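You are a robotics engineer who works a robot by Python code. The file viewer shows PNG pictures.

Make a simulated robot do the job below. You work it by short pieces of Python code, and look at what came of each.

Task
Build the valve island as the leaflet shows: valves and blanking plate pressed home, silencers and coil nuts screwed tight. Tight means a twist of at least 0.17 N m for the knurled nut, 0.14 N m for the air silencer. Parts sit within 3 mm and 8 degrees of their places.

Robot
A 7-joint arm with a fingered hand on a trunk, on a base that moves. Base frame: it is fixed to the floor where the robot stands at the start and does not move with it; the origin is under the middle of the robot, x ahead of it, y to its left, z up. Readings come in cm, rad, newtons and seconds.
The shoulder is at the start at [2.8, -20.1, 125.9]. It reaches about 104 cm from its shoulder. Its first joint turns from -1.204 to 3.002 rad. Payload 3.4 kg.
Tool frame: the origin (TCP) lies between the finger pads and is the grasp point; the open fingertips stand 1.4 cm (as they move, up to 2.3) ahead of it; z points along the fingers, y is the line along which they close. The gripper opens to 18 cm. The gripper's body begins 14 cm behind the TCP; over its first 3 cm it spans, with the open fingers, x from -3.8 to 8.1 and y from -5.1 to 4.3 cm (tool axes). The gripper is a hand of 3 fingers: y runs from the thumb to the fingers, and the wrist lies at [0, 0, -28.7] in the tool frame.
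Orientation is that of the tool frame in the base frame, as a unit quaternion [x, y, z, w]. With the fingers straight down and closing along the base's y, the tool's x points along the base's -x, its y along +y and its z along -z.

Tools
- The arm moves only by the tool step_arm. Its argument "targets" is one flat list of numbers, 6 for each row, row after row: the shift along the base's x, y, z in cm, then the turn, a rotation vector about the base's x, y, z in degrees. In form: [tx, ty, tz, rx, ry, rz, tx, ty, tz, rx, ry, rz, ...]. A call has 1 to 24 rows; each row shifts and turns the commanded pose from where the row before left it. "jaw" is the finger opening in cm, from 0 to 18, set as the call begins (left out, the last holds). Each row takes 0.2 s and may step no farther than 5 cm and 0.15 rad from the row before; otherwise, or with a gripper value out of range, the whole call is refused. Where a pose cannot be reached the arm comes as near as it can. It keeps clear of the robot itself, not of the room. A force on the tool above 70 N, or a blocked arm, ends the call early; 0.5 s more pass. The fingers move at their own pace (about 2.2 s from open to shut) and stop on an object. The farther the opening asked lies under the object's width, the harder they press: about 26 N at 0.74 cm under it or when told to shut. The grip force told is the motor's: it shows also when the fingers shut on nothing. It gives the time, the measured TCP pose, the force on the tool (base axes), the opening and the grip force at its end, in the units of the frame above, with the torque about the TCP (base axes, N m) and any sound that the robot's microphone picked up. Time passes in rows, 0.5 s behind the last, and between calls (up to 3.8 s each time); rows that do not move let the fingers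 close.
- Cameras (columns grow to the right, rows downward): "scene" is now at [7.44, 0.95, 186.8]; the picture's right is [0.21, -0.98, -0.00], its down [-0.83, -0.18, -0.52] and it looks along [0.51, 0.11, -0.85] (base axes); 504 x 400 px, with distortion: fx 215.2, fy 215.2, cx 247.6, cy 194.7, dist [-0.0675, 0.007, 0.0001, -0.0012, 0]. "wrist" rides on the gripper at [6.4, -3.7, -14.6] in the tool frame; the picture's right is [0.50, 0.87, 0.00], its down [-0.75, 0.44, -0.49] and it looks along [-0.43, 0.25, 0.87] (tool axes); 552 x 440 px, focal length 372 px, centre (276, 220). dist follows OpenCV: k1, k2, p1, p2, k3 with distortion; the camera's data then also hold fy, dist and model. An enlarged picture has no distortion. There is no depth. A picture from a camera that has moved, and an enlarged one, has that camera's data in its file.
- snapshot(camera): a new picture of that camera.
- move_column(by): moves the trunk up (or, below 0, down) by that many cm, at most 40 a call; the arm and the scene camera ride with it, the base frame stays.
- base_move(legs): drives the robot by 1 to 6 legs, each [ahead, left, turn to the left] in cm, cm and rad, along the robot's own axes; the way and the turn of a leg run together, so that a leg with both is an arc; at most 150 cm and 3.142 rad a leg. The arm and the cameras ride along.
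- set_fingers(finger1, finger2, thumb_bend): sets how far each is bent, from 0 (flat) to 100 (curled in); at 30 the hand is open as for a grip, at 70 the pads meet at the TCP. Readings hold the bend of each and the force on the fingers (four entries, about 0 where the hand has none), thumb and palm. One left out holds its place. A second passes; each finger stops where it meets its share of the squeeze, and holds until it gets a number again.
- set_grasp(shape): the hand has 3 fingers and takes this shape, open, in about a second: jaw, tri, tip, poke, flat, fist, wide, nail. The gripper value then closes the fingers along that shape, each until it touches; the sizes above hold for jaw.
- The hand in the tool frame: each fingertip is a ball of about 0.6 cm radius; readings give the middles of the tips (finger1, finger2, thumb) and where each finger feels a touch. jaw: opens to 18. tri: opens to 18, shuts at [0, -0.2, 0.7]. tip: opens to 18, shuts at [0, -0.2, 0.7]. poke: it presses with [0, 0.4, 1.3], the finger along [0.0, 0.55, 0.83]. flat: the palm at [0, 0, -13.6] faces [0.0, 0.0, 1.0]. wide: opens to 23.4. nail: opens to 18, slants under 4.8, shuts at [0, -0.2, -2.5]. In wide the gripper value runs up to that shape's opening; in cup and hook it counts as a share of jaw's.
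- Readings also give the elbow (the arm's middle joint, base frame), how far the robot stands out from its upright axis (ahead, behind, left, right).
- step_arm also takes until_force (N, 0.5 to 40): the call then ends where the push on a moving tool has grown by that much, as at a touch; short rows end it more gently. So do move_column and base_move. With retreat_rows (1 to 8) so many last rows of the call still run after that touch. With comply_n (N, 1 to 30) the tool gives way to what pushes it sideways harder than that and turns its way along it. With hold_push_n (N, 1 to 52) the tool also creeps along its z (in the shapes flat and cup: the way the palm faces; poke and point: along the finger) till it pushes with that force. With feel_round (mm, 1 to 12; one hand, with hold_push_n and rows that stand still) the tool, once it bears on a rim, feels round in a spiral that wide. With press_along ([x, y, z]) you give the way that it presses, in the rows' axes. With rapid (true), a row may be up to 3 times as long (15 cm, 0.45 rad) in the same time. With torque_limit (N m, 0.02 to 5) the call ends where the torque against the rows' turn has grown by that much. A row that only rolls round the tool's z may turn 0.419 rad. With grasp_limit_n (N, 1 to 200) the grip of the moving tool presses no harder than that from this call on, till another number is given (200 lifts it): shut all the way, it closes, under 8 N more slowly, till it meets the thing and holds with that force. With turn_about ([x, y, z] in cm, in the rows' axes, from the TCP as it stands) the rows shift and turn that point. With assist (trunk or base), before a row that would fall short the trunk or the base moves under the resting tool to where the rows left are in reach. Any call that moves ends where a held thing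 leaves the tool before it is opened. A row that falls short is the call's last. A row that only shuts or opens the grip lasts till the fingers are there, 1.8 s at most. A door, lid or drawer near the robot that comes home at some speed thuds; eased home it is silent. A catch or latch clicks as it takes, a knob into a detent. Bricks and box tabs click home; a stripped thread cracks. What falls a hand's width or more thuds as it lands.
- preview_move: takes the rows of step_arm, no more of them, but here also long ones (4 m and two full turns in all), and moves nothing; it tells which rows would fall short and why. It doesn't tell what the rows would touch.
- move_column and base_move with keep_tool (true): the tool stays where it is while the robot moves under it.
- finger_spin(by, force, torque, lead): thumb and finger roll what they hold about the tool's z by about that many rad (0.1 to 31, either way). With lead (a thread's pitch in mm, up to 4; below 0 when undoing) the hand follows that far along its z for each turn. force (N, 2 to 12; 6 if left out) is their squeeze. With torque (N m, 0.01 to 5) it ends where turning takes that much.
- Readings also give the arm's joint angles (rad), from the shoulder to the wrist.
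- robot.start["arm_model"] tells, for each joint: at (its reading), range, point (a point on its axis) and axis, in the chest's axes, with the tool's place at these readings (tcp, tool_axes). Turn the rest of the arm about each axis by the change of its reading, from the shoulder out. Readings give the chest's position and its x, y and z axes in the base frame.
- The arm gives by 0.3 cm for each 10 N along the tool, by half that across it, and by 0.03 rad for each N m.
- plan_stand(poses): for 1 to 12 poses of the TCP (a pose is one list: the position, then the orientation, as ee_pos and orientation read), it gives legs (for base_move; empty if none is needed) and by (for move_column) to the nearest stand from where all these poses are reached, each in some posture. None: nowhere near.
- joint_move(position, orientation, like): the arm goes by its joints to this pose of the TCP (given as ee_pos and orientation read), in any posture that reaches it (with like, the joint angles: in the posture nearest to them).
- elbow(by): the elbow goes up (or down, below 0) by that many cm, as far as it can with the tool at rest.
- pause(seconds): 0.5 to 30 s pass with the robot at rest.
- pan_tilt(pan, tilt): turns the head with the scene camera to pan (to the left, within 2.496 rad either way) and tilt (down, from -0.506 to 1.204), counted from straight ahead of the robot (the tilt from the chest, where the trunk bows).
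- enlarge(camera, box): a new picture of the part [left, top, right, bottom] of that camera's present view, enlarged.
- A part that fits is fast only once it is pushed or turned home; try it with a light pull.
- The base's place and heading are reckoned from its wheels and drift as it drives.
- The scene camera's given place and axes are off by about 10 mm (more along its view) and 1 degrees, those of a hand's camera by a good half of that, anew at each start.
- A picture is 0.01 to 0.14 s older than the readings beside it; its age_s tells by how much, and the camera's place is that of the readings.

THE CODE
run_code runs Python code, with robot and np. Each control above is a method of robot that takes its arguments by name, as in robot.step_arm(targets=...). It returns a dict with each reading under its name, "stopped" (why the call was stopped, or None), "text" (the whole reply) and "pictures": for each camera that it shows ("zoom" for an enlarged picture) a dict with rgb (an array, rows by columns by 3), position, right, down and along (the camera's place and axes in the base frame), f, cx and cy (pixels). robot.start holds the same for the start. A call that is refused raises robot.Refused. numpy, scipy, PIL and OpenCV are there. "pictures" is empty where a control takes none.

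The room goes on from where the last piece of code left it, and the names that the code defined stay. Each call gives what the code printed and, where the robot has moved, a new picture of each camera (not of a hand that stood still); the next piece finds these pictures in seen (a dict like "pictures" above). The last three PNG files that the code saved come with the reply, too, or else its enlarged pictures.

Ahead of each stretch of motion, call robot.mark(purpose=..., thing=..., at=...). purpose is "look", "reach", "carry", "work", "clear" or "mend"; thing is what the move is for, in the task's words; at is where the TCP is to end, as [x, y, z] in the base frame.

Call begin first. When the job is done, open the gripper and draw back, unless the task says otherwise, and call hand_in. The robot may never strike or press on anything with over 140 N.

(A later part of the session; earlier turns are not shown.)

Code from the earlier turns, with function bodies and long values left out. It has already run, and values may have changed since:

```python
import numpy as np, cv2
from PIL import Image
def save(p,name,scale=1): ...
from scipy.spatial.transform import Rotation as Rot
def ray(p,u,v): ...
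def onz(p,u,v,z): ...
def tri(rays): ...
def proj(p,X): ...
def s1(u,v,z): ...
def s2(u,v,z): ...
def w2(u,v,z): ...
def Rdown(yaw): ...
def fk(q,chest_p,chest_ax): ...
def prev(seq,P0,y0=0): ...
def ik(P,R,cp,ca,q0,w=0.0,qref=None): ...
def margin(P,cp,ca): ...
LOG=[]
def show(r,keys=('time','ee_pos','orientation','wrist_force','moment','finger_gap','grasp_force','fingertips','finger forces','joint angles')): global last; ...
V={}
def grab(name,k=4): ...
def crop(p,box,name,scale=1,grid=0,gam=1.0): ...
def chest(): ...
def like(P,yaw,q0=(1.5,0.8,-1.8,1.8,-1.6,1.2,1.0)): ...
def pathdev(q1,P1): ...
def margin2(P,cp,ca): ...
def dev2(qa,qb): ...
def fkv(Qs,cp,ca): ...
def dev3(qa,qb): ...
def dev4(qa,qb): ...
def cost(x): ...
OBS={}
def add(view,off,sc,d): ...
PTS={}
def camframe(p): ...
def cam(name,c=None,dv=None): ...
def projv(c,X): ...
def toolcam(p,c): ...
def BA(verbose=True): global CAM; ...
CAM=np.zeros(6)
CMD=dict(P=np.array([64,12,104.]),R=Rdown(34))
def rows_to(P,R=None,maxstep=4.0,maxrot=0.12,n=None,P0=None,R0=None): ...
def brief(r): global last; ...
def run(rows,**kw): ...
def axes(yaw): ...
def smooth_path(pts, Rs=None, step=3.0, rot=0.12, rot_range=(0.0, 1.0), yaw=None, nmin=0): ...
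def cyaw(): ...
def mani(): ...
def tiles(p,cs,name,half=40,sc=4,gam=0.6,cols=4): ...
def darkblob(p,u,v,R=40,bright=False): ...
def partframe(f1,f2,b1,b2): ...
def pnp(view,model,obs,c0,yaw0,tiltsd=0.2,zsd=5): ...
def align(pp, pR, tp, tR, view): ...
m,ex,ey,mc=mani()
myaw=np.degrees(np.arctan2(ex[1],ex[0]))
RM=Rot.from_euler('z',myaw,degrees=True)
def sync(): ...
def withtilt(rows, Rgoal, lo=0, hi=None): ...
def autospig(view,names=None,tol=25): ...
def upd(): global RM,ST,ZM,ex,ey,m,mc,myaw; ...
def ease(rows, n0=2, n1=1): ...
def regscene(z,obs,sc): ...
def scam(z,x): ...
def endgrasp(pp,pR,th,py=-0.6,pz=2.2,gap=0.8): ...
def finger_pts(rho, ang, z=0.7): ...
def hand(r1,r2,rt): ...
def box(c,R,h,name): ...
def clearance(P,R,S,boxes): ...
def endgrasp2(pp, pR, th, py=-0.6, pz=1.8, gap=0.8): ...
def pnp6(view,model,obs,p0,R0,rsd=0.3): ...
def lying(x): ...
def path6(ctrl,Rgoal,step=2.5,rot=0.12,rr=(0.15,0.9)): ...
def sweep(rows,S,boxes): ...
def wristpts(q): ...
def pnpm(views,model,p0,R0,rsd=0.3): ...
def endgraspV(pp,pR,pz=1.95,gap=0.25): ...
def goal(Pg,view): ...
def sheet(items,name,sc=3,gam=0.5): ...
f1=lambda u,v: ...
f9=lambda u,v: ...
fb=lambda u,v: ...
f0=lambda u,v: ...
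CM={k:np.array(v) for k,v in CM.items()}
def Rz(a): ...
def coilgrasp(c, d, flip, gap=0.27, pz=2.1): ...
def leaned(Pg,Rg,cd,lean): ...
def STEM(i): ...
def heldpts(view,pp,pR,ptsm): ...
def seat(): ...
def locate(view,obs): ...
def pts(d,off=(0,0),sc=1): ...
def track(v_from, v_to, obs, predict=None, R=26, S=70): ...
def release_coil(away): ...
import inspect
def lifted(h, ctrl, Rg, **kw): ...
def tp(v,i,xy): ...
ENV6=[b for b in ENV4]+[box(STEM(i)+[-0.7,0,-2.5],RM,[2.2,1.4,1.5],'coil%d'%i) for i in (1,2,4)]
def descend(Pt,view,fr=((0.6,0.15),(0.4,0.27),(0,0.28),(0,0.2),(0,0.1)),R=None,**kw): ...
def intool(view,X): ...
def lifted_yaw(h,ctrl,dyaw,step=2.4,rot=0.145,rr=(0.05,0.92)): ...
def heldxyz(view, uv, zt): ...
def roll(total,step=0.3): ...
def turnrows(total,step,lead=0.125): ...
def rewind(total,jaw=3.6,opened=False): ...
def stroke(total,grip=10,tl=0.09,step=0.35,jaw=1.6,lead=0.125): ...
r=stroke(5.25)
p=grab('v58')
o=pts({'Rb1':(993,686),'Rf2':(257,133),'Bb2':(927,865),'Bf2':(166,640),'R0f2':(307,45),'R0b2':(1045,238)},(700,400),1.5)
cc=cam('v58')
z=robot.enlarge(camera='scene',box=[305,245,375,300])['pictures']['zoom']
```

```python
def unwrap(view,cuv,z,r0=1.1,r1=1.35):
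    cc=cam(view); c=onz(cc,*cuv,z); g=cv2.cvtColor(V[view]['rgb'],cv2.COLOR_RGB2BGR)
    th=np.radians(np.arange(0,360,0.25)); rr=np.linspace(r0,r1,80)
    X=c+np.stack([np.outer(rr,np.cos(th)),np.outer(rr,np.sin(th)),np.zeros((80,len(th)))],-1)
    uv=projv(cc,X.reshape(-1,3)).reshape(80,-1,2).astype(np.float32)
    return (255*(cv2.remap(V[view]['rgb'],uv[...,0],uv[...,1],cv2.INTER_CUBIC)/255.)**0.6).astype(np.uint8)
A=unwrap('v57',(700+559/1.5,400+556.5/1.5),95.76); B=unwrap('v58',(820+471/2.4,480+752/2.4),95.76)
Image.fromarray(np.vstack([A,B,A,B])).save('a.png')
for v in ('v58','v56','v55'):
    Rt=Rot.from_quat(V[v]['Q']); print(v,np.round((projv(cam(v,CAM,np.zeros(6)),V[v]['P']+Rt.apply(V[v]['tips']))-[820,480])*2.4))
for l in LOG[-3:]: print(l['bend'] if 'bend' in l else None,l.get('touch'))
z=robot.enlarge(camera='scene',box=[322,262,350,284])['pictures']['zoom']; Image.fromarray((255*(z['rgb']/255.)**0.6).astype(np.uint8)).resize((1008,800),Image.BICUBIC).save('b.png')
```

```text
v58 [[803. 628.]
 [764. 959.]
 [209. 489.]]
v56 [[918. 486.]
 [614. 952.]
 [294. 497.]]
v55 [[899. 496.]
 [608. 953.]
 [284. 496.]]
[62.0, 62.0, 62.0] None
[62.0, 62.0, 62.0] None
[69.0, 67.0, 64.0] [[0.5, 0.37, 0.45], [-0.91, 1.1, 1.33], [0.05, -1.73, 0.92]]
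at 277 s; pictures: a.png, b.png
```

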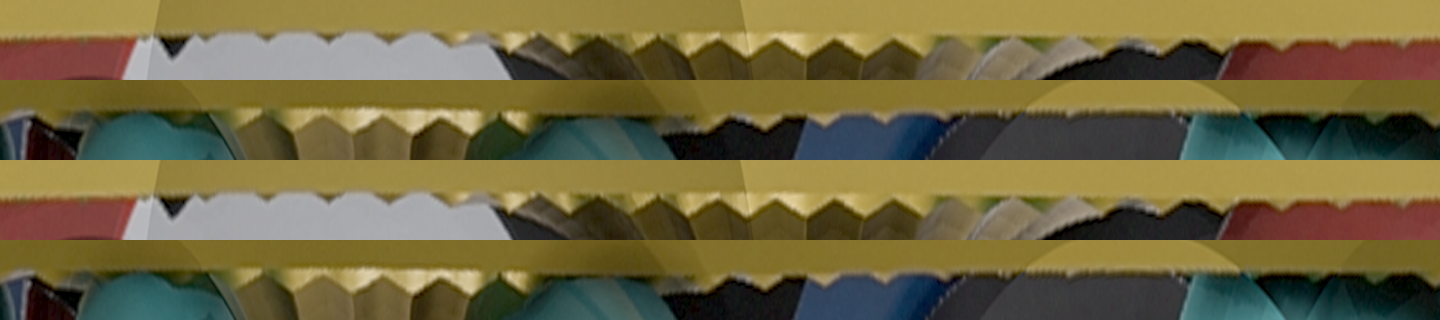

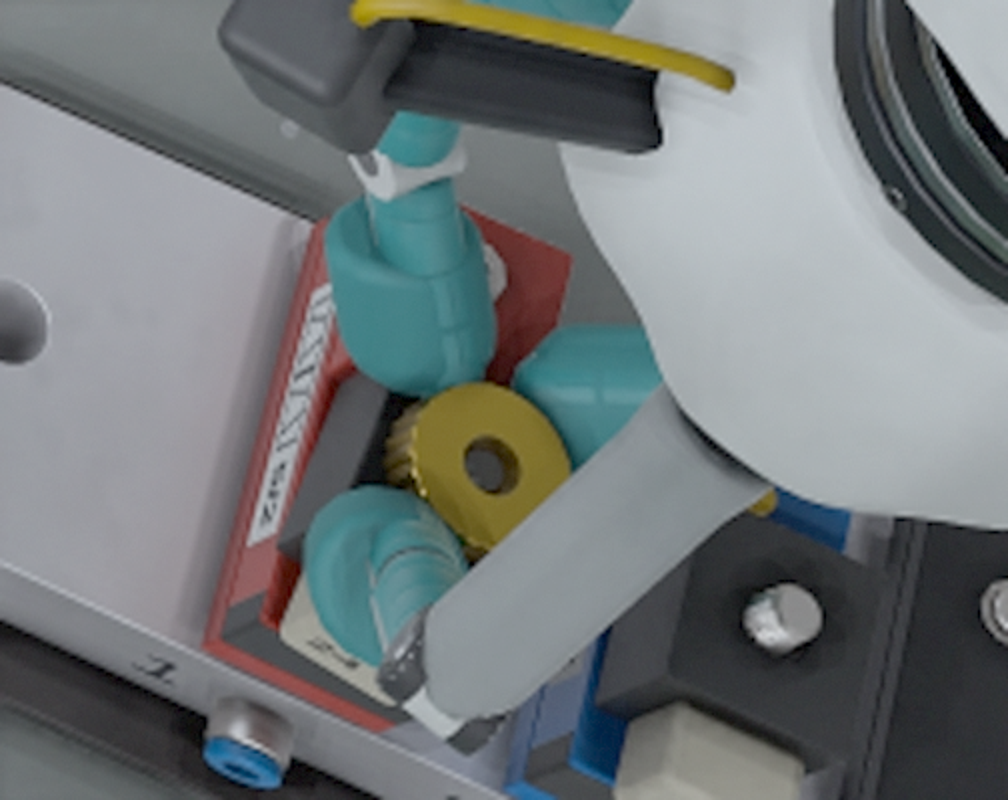

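```python
o=pts({'Yscrew':(497,572),'Kk_screw':(711,583),'Bscrew':(884,745),'Rscrew':(1045,819),'holeR':(336,270),'Bstem':(1042,708),'Rstem':(1227,797),'Ystem':(579,474),'cRB':(183,367),'Yb1':(416,570),'Bb2':(906,788)},(0,0),0.6)
locate('v49',o)
A=pts({'b1':(925,703),'b2':(1027,750),'f1':(1025,597)},(0,0),0.6); B=pts({'b1':(347,910),'f1':(190,764),'b2':(500,805)},(400,100),1)
for k in A: print(k,tri([ray(cam('v49'),*A[k]),ray(cam('v52'),*B[k])]))
# red coil
print('red b1',tri([ray(cam('v49'),1102/0.6,792/0.6),ray(cam('v57'),700+309/1.5,400+559/1.5)]))
print('red f2',tri([ray(cam('v52'),700+529/1.5,400+141/1.5),ray(cam('v54'),700+578/1.5,400+195/1.5)]))
pnp6('v49',CM,pts({'f1':(556,340),'f2':(698,421),'b1':(475,486),'b2':(614,553),'0f1':(563,297)},(0,0),0.6),STEM(4)-[0,0,3.97],RM,rsd=0.02)
pnp6('v49',CM,pts({'b1':(925,703),'b2':(1027,750),'f1':(1025,597),'f2':(1125,652),'0f1':(970,522),'0b1':(887,617)},(0,0),0.6),STEM(2)-[0,0,3.97],RM,rsd=0.02)
crop(V['v49'],(1400,800,2208,1450),'a.png',1.6,gam=0.55)
crop(V['v57'],(850,440,1300,900),'b.png',2.6,gam=0.4)
```

```text
dv [ 1.3  1.1 -1.5] [-0.123 -0.019 -0.1  ] res {'Yscrew': [0.3, -1.2], 'Kk_screw': [2.5, -0.2], 'Bscrew': [2.7, 4.3], 'Rscrew': [0.9, 1.8], 'holeR': [0.7, 0.1], 'Bstem': [0.8, -3.0], 'Rstem': [-3.4, -0.2], 'Ystem': [-0.9, 2.1], 'cRB': [0.1, -0.8], 'Yb1': [-2.6, -1.5], 'Bb2': [0.4, -2.0]}
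b1 (array([45.399, -9.51 , 94.607]), [0.053262536916978534, 0.053262536916966384])
b2 (array([45.535, -6.749, 94.539]), [0.004635488234535323, 0.004635488234526106])
f1 (array([42.477, -9.338, 94.619]), [0.02986386260582113, 0.029863862605797566])
red b1 (array([45.597, -4.596, 94.608]), [0.09384069900039536, 0.09384069900039091])
red f2 (array([42.629, -1.463, 95.175]), [0.0028560317395471568, 0.0028560317395460865])
pose [ 43.794 -17.994  91.546] rot from guess [-0.836 -1.073 -0.925] res [-1.5  1.3  1.8 -1.1  0.5 -0.4 -1.4 -0.   0.6  0.1] sd [0.026 0.018 0.051] [0.379 0.379 0.249]
pose [44.049 -8.043 91.516] rot from guess [-1.516  0.687 -0.651] res [ 1.7 -0.6 -2.2 -0.2 -1.7  0.   1.7  0.3  0.1 -1.3  0.5  2. ] sd [0.027 0.043 0.053] [0.352 0.328 0.301]
at 277 s; pictures: a.png, b.png
```

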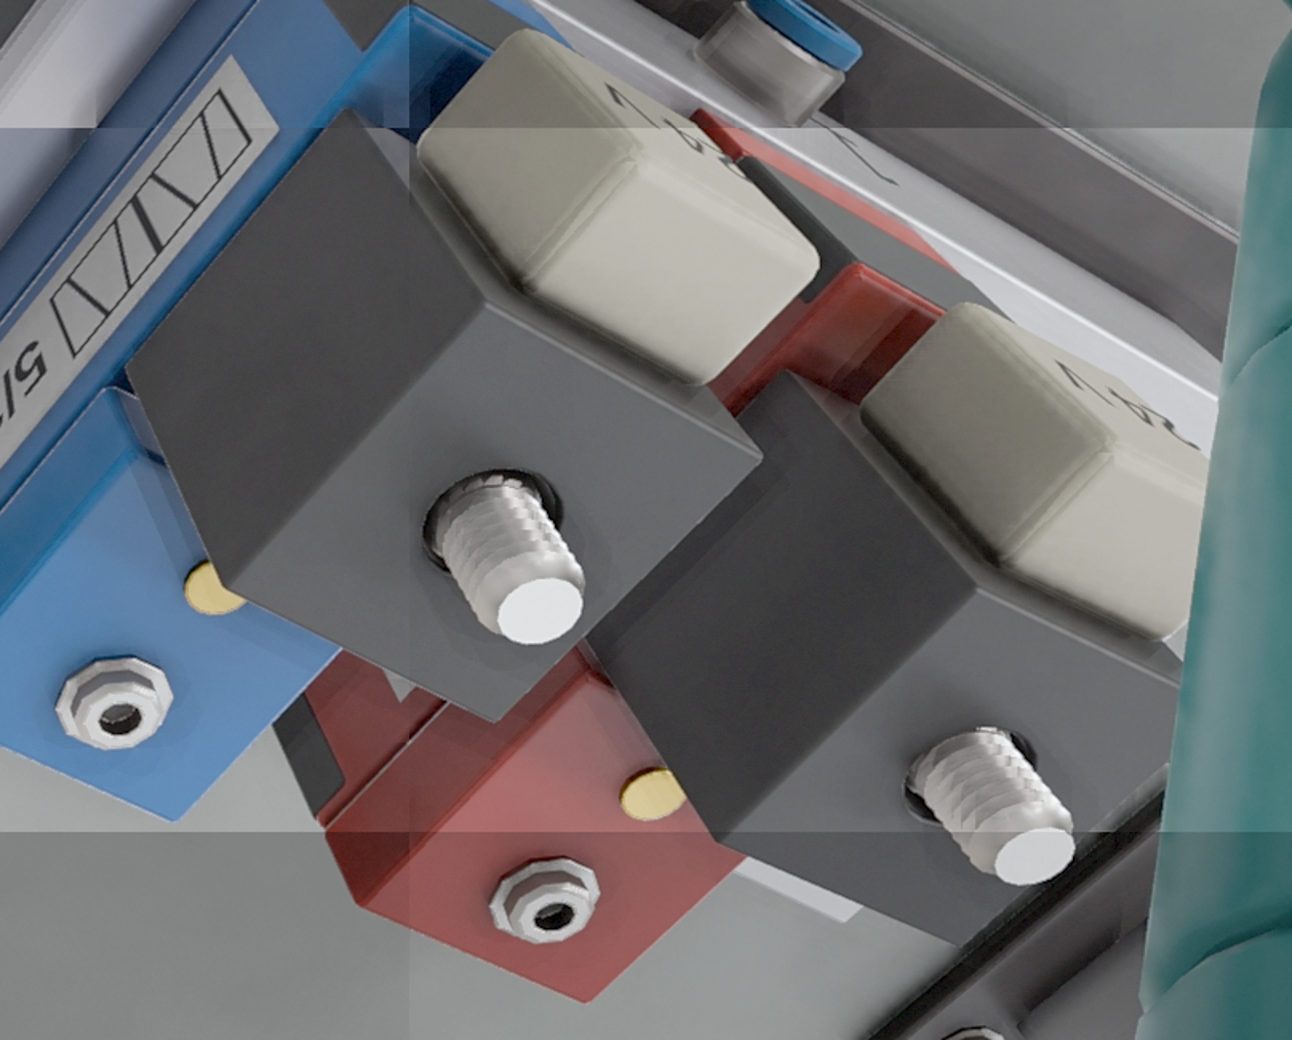

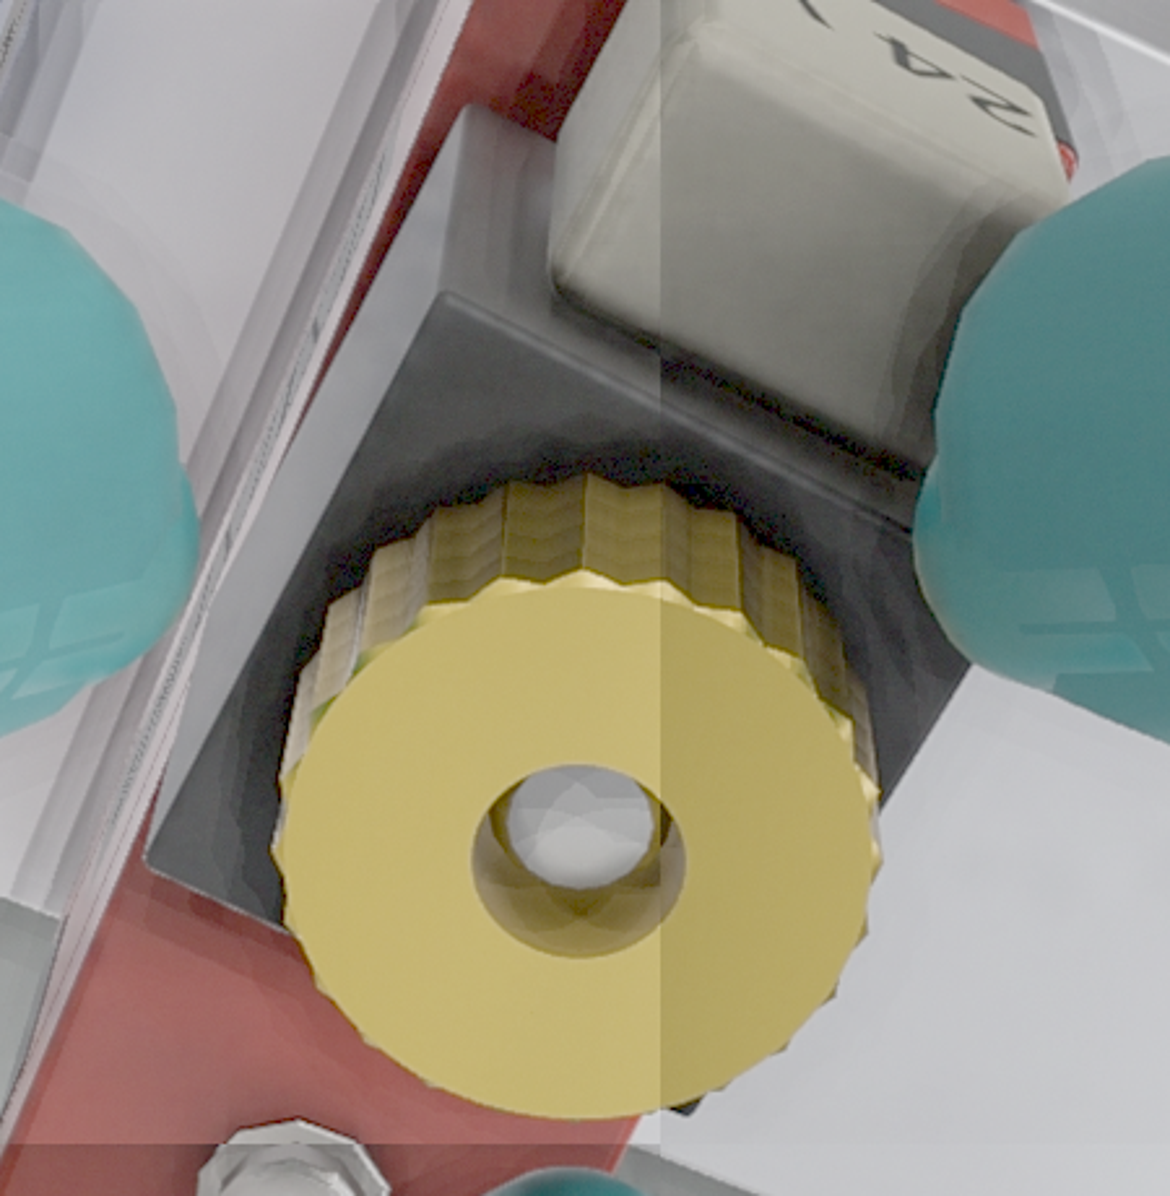

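```python
robot.mark(purpose='mend',thing='knurled nut',at=[44.2,-3.0,96.25])
sync()
d=np.array([44.22,-3.02,96.25])-CMD['P']
r=run([[0]*6,list(d*[0.5,0.5,0.8])+[0,0,0],list(d*[0.5,0.5,0.2])+[0,0,0]],jaw=3.8)
p=grab('v59'); crop(p,(700,400,1500,1100),'a.png',1.5,gam=0.5); crop(p,(400,0,1700,1760),'b.png',0.75,gam=0.7)
```

```text
t 279.6 pos [43.98, -3.06, 96.18] yaw -106.4 tilt [-0.32  0.05] F [1.1, 0.4, 0.1] M [0.04, 0.02, 0.0] gap 3.89 grip 0.0
   tips [[2.16, 1.3, 0.76], [-2.26, 1.33, 0.74], [0.04, -2.61, 0.72]] ff [0.0, 0.0, 0.1, 0.0, 0.0, 0.0] q [0.438, 1.566, -0.431, 2.306, -1.588, 1.562, -1.925]
   >> joints allow a turn about the tool's z of: [4.887, -1.047]
at 280 s; pictures: scene, wrist, a.png, b.png
```

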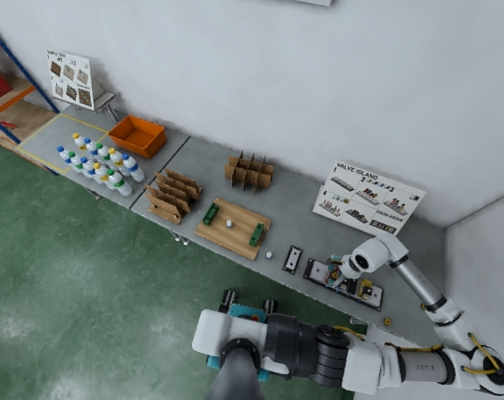

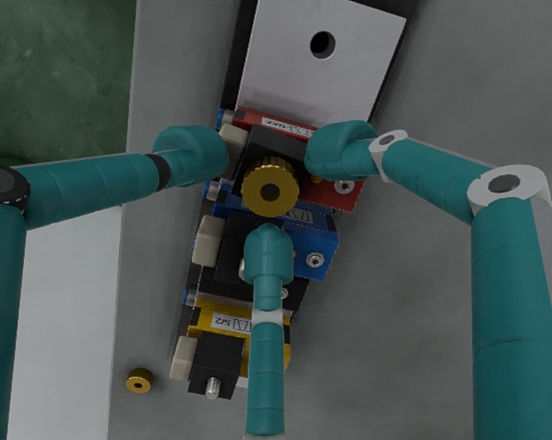

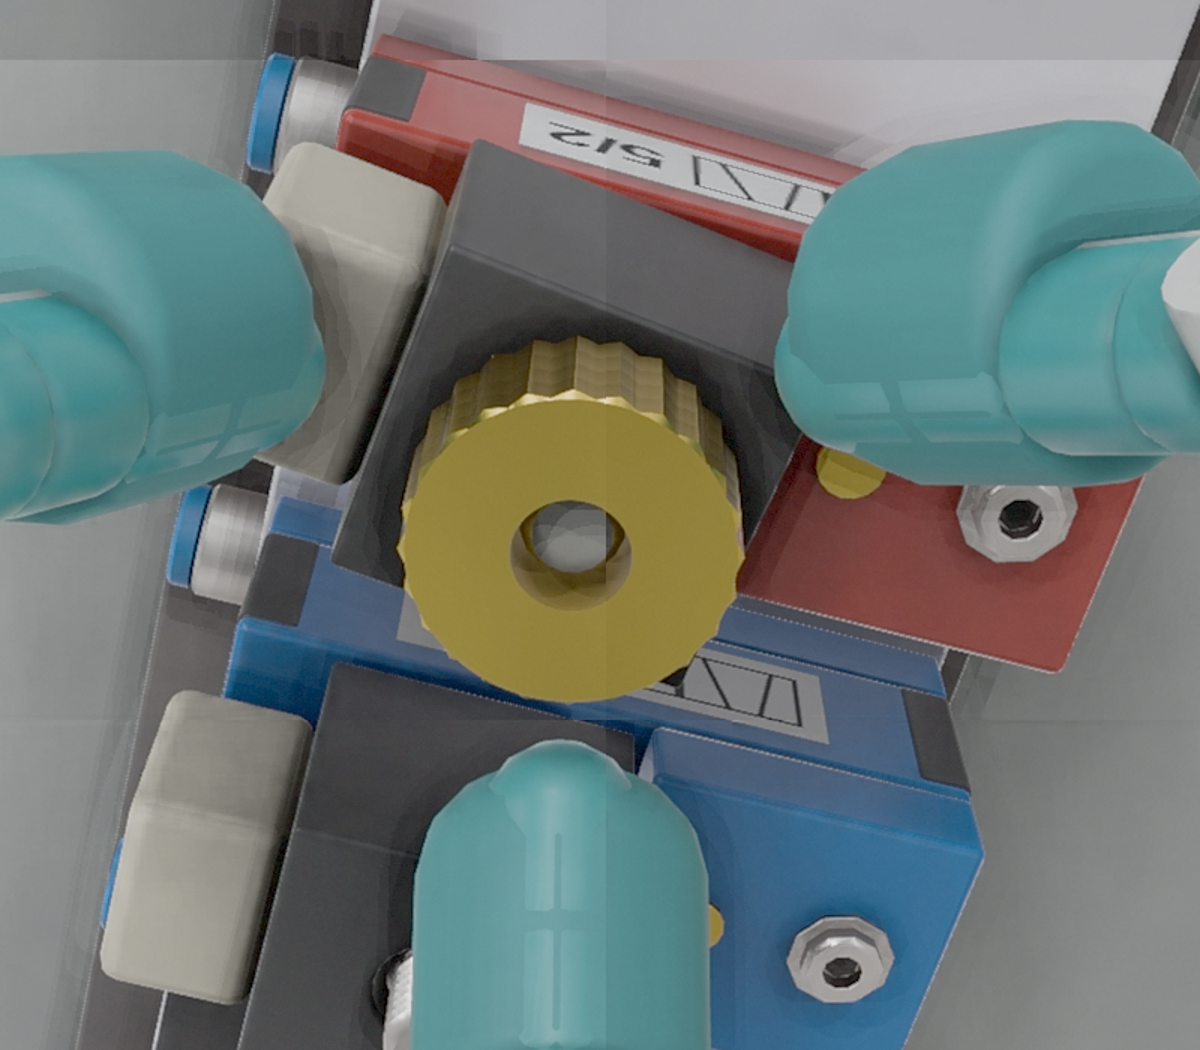

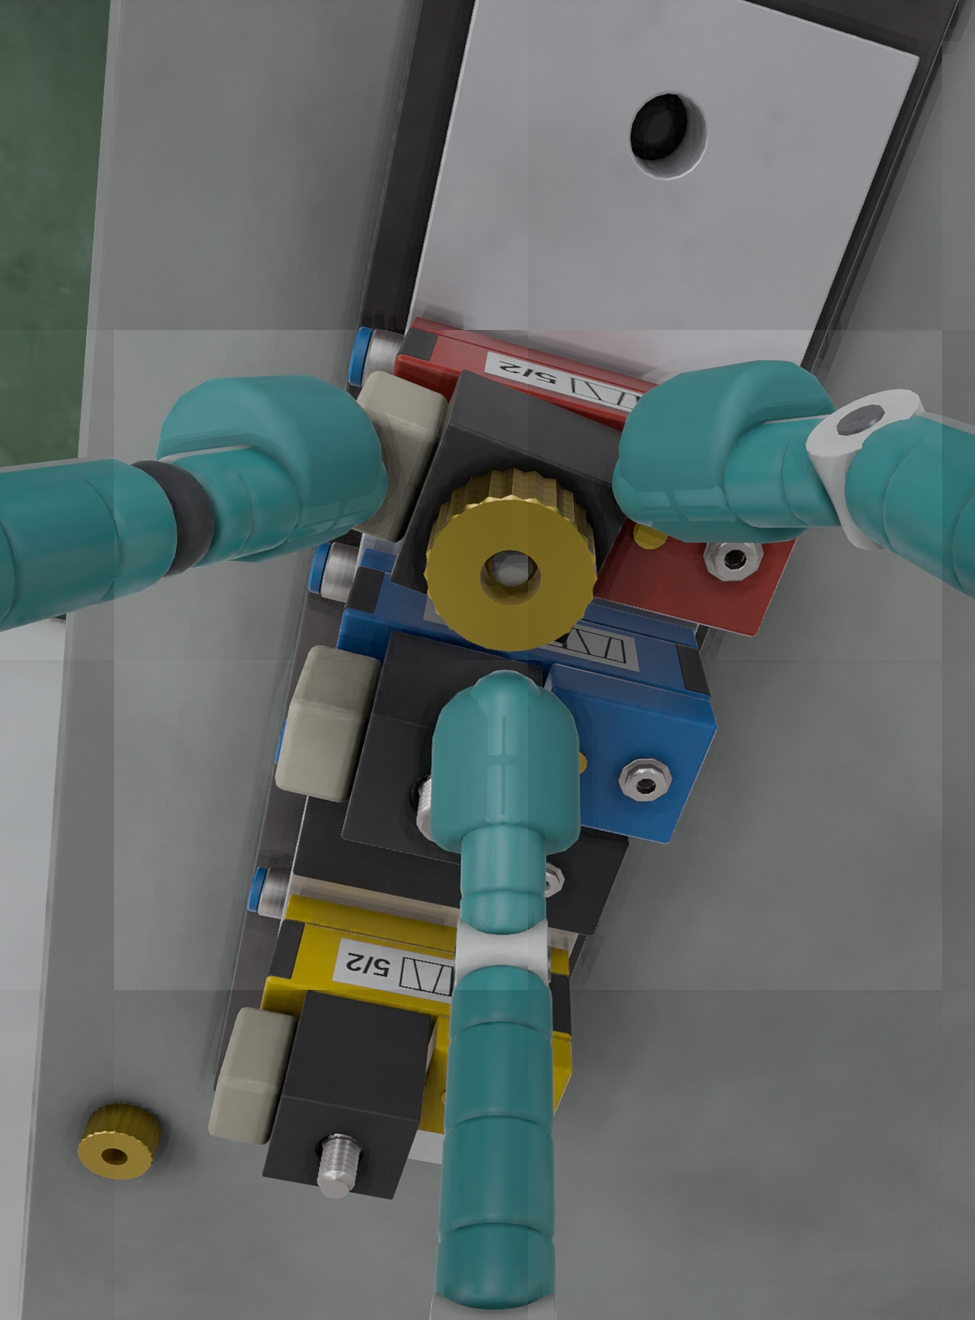

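```python
o=pts({'Rb1':(1061,673),'Rf2':(341,112),'Bb2':(984,857),'Bf2':(238,620),'Rscrew':(1020,518),'Bscrew':(842,972),'Rbtn':(851,466)},(700,400),1.5)
o.update(pts({'holeL':(668,135),'cLB':(919,58),'Ystem':(334,1184),'Bb1':(667,843)},(400,0),0.75))
locate('v59',o); OBS['v59']=o
cp1,cR1=pnp6('v59',CM,pts({'f2':(450,247),'f1':(331,563),'b1':(683,686),'0f2':(474,139)},(700,400),1.5),STEM(1)-[0,0,3.9],RM,rsd=0.2)
cc=cam('v59')
def yaw2(view,a,b,z):
    d=onz(cam(view),*b,z)-onz(cam(view),*a,z); return np.degrees(np.arctan2(d[1],d[0]))-myaw
P_=lambda u,v:(700+u/1.5,400+v/1.5)
print('left top edge',yaw2('v59',P_(450,247),P_(772,369),94.55),'right',yaw2('v59',P_(331,563),P_(683,686),94.55),'front',yaw2('v59',P_(331,563),P_(450,247),94.55)-90)
print('v49 red',yaw2('v49',(1400+975/1.6,800+585/1.6),(1400+718/1.6,800+841/1.6),94.55))
print('v49 blue',yaw2('v49',(1400+483/1.6,800+303/1.6),(1400+224/1.6,800+588/1.6),94.55))
print('v56 red',yaw2('v56',(850+345/2.6,550+203/2.6),(850+152/2.6,550+590/2.6),94.55))
print('nutB',onz(cc,400+114/0.75,1156/0.75,86.22))
print('nut',onz(cc,*P_(571,555.5),95.75),'stem',onz(cc,*P_(574,536),95.43))
```

```text
dv [-6.2  1.6 -0.5] [ 0.002  0.093 -0.106] res {'Rb1': [-0.8, -1.6], 'Rf2': [2.0, 0.6], 'Bb2': [-0.3, -4.1], 'Bf2': [-0.3, -0.1], 'Rscrew': [0.1, -0.8], 'Bscrew': [-1.4, -1.1], 'Rbtn': [-0.2, -0.4], 'holeL': [0.7, 3.6], 'cLB': [0.5, -0.5], 'Ystem': [-0.8, 4.4], 'Bb1': [0.1, -0.4]}
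pose [44.13  -2.972 91.626] rot from guess [-0.448 -0.087 -6.406] res [-0.3 -0.5  1.1  0.4 -0.8  0.3 -0.1 -0.2] sd [0.021 0.034 0.074] [0.485 0.476 0.341]
left top edge -6.317499628269677 right -6.330225012810511 front -6.769944111779935
v49 red 2.5132653325211
v49 blue -0.596560163617218
v56 red -3.284773838114452
nutB [ 36.837 -31.737  86.22 ]
nut [44.169 -3.036 95.75 ] stem [44.182 -3.028 95.43 ]
at 280 s; pictures: none, as the robot has not moved
```

```python
print('v52',yaw2('v52',P_(529,141),P_(672,305),94.55),yaw2('v52',P_(385,262),P_(529,141),94.55)-90)
print('v54',yaw2('v54',P_(578,195),P_(678,305),94.55),yaw2('v54',P_(415,338),P_(578,195),94.55)-90)
crop(V['v55'],(850,440,1300,900),'a.png',2.6,gam=0.4)
crop(V['v56'],(850,440,1300,900),'b.png',2.6,gam=0.4)
```

```text
v52 1.6315860918037621 0.9289613505439149
v54 2.7225657658454803 2.6049158201639244
at 280 s; pictures: a.png, b.png
```

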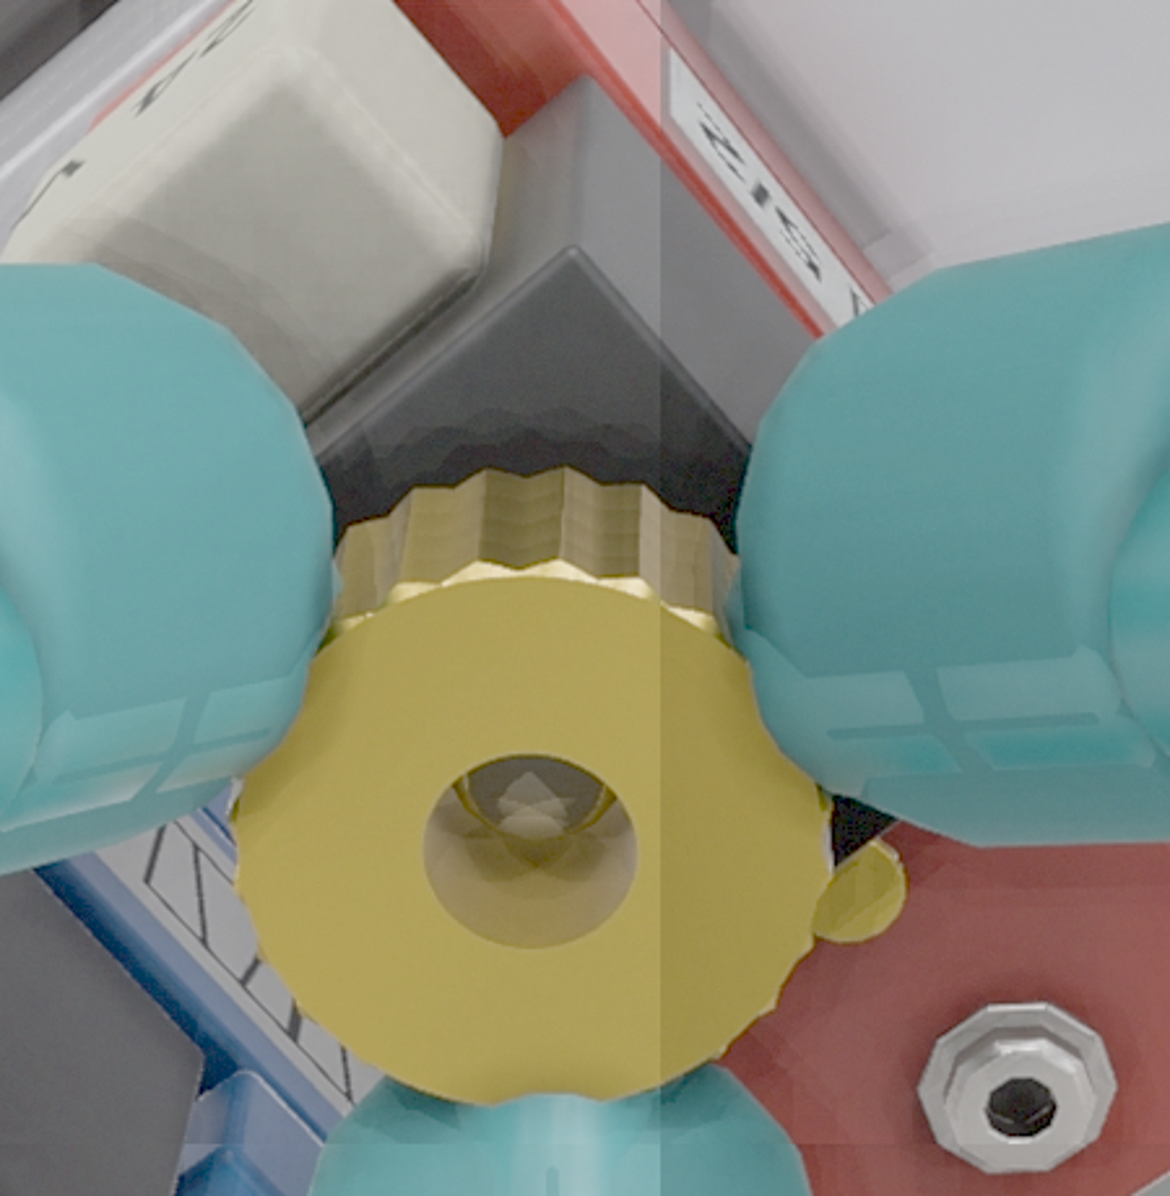

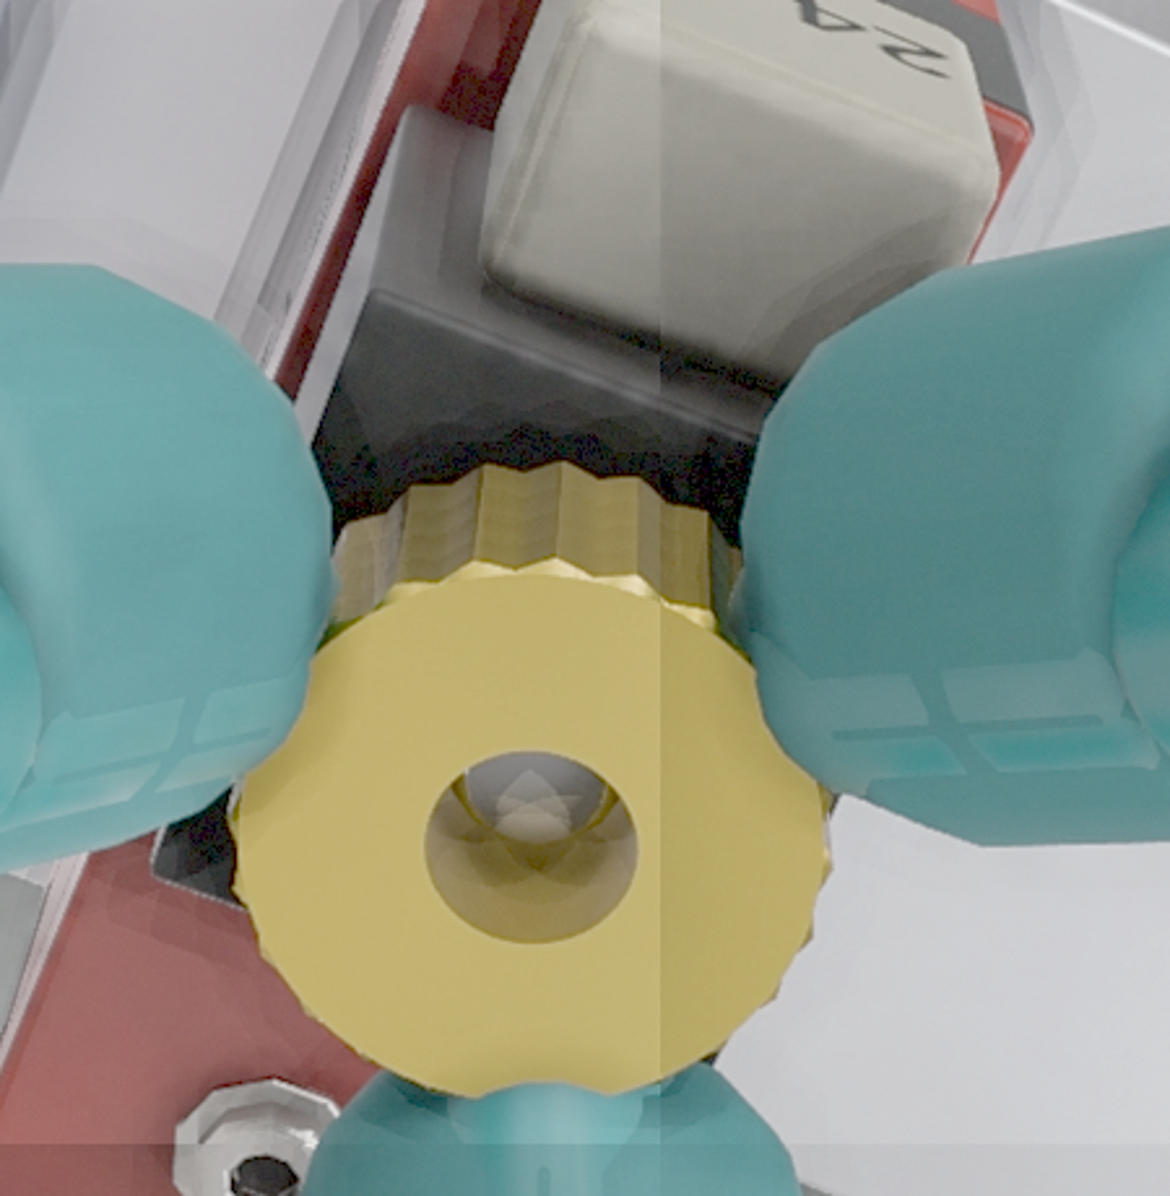

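```python
Q_=lambda u,v:(850+u/2.6,440+v/2.6)
print('v55',yaw2('v55',Q_(575,246),Q_(750,445),94.55),yaw2('v55',Q_(320,455),Q_(575,246),94.55)-90)
print('v56',yaw2('v56',Q_(372,290),Q_(150,873),94.55),yaw2('v56',Q_(372,290),Q_(755,435),94.55)-90)
print('v57',yaw2('v57',Q_(446,292),Q_(143,866),94.55),yaw2('v57',Q_(446,292),Q_(912,530),94.55)-90)
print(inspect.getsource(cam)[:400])
```

```text
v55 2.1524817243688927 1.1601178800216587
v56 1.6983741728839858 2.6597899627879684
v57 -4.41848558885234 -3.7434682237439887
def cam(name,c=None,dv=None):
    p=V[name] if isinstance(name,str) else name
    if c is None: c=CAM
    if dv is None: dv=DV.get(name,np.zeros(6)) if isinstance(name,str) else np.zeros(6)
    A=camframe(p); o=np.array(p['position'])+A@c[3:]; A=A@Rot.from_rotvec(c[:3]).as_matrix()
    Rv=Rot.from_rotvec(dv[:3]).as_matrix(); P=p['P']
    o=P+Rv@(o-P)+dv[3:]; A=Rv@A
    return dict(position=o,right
at 280 s; pictures: none, as the robot has not moved
```

```python
CMD['P']=np.array([44.0,-3.05,96.2]); CMD['R']=Rdown(-106.5)
yawS=myaw+180+1.0-360
Ps=STEM(1)-1.84*ey; Ps[2]=94.65
robot.mark(purpose='mend',thing='coil on the red valve',at=[float(x) for x in Ps])
Pup=np.array([Ps[0],Ps[1]+0.05,97.3])
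rows=smooth_path([CMD['P']+[0,0,1.3],Pup+[0,0.6,0.1],Pup],yaw=yawS+106.5,step=1.0,rot=0.145)
print(len(rows),sweep(rows,hand(2.6,2.6,2.6),[box(STEM(1)+[0,0,-0.25],RM,[1.2,1.2,0.6],'nut')]+ENV6[4:]))
r=run(rows)
r=robot.set_fingers(finger1=68,finger2=68,thumb_bend=53); brief(r)
p=grab('v60'); crop(p,(400,100,1800,1300),'a.png',1,gam=0.6)
for k in ['Rscrew','Rbtn','Rb1','Rb2','Bscrew','Bbtn','Bstem','Bb1','Bb2','Kk_screw','holeL','cLF','cLB','scLF']:
    print(k,np.round(projv(cam('v60'),PTS[k])[0]-[400,100]))
```

```text
9 {'nut': (-0.14, 'th', 8), 'bstem': (0.21, 'f2', 2), 'bblock': (2.93, 'f1', 8), 'rstem': (0.46, 'th', 8), 'rblock': (2.61, 'f1', 2), 'coil1': (0.9, 'th', 2), 'coil2': (0.84, 'f2', 2), 'coil4': (8.58, 'f2', 2)}
t 281.9 pos [44.22, -4.78, 97.28] yaw 179.3 tilt [-0.23  0.46] F [-0.5, -0.2, -0.5] M [0.01, -0.05, 0.01] gap 3.89 grip 0.0
   tips [[2.16, 1.3, 0.76], [-2.26, 1.33, 0.74], [0.04, -2.61, 0.72]] ff [0.1, 0.0, 0.1, 0.0, 0.0, 0.0] q [0.429, 1.689, -0.452, 2.285, -1.517, 1.464, -0.705]
   >> joints allow a turn about the tool's z of: [3.665, -2.269]
t 282.8 pos [44.22, -4.78, 97.29] yaw 179.4 tilt [-0.23  0.46] F [-0.1, 0.4, 0.5] M [-0.01, -0.04, 0.02] gap 3.58 grip 0.1
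   tips [[1.21, 0.73, 0.78], [-1.23, 0.7, 0.68], [0.04, -4.21, 0.62]] ff [0.0, 0.0, 0.0, 0.0, 0.1, 0.1] q [0.429, 1.689, -0.452, 2.285, -1.517, 1.464, -0.707]
   >> mean force: [-0.05, 0.07, -0.12]
Rscrew [724. 192.]
Rbtn [660. 302.]
Rb1 [873. 181.]
Rb2 [659.  38.]
Bscrew [1063.  410.]
Bbtn [989. 504.]
Bstem [908. 743.]
Bb1 [1198.  396.]
Bb2 [1011.  272.]
Kk_screw [1267.  577.]
holeL [278.  98.]
cLF [ 36. 252.]
cLB [ 224. -285.]
scLF [ 10. 183.]
at 283 s; pictures: scene, wrist, a.png
```

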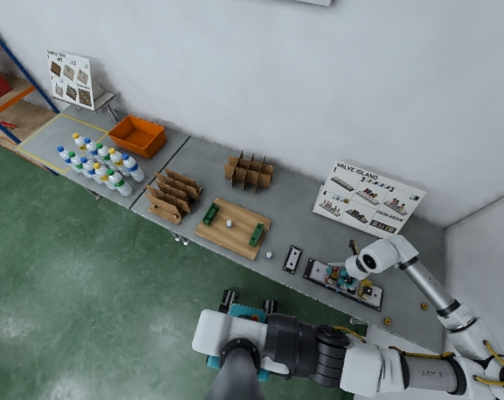

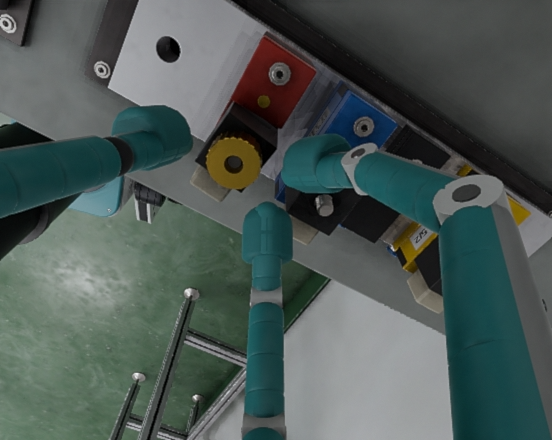

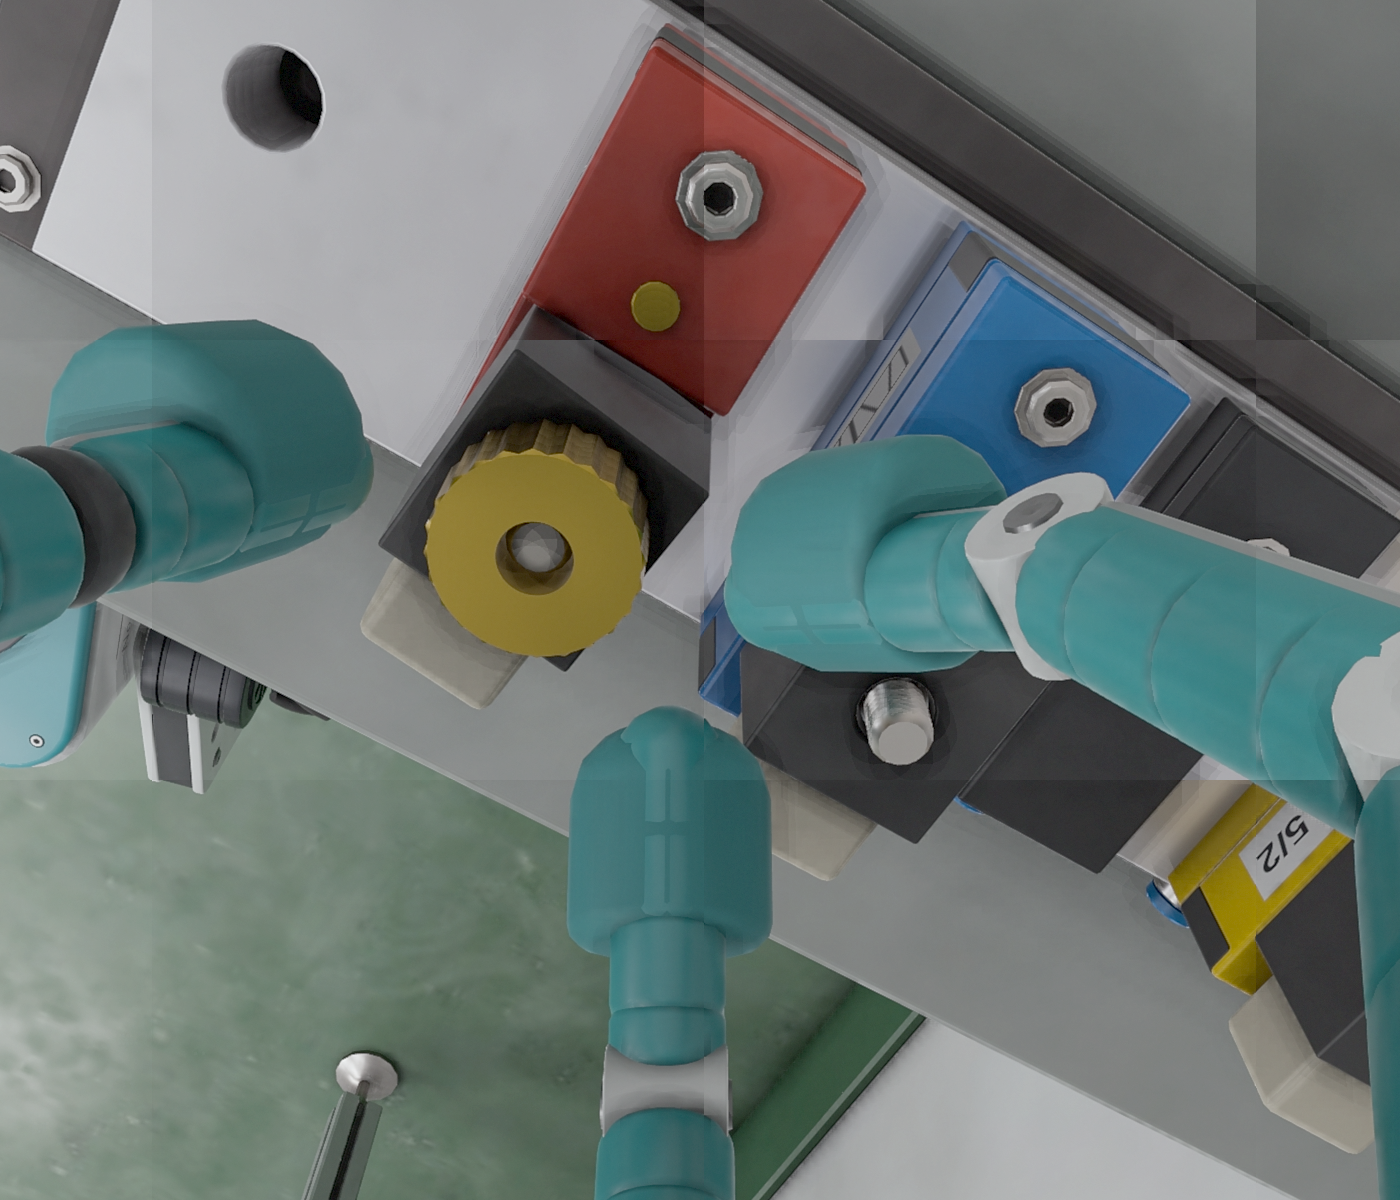

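```python
o=pts({'Rscrew':(719,198),'Rbtn':(656,306),'Rb1':(867,186),'Rb2':(655,42),'Bscrew':(1058,412),'Bstem':(901,743),'Bb1':(1191,397),'holeL':(273,97),'cLF':(33,250)},(400,100),1)
locate('v60',o); OBS['v60']=o
print('coil yaw',yaw2('v60',(400+379,100+545),(400+521,100+350),94.55))
Pt=STEM(1)-1.76*ey; Pt[2]=94.65
r=descend(Pt,'v60',fr=((0.7,0.15),(0.3,0.25),(0,0.25),(0,0.2),(0,0.15)),until_force=3)
if not r['stopped']:
    r=run([list(0.1*ey)+[0,0,0]]*8,until_force=3.5)
p=grab('v61'); crop(p,(400,100,1800,1300),'a.png',1,gam=0.6)
```

```text
dv [-1.9  1.9  2.3] [ 0.075 -0.032  0.058] res {'Rscrew': [0.5, -2.7], 'Rbtn': [-0.4, -1.4], 'Rb1': [1.0, -1.9], 'Rb2': [-1.0, -0.3], 'Bscrew': [-1.4, 0.4], 'Bstem': [0.5, 0.7], 'Bb1': [0.3, 2.3], 'holeL': [1.3, 1.7], 'cLF': [-0.4, 2.0]}
coil yaw -7.4794080238284755
t 284.5 pos [44.01, -4.81, 94.72] yaw 179.4 tilt [-0.23  0.46] F [-0.8, 0.1, -0.4] M [0.01, -0.01, 0.02] gap 3.59 grip 0.0
   tips [[0.9, 0.51, 0.7], [-1.0, 0.49, 0.75], [-0.06, -4.42, 0.66]] ff [0.1, 0.0, 0.1, 0.1, 0.1, 0.0] q [0.4, 1.681, -0.501, 2.285, -1.573, 1.407, -0.702]
   >> joints allow a turn about the tool's z of: [3.665, -2.269]
t 286.8 pos [44.09, -4.25, 94.67] yaw 179.4 tilt [-0.34  0.23] F [2.0, -2.1, -0.3] M [-0.04, -0.01, -0.03] gap 3.54 grip 0.8
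   tips [[1.0, 0.47, 0.71], [-0.92, 0.67, 0.69], [-0.06, -4.42, 0.66]] ff [1.8, 0.2, 0.0, 0.0, 0.0, 0.1] q [0.403, 1.632, -0.476, 2.292, -1.593, 1.459, -0.67]
   >> touch: [[1.03, 0.01, 0.66], [-0.88, 0.05, 0.79], -]
   >> joints allow a turn about the tool's z of: [3.665, -2.269]
at 287 s; pictures: scene, wrist, a.png
```

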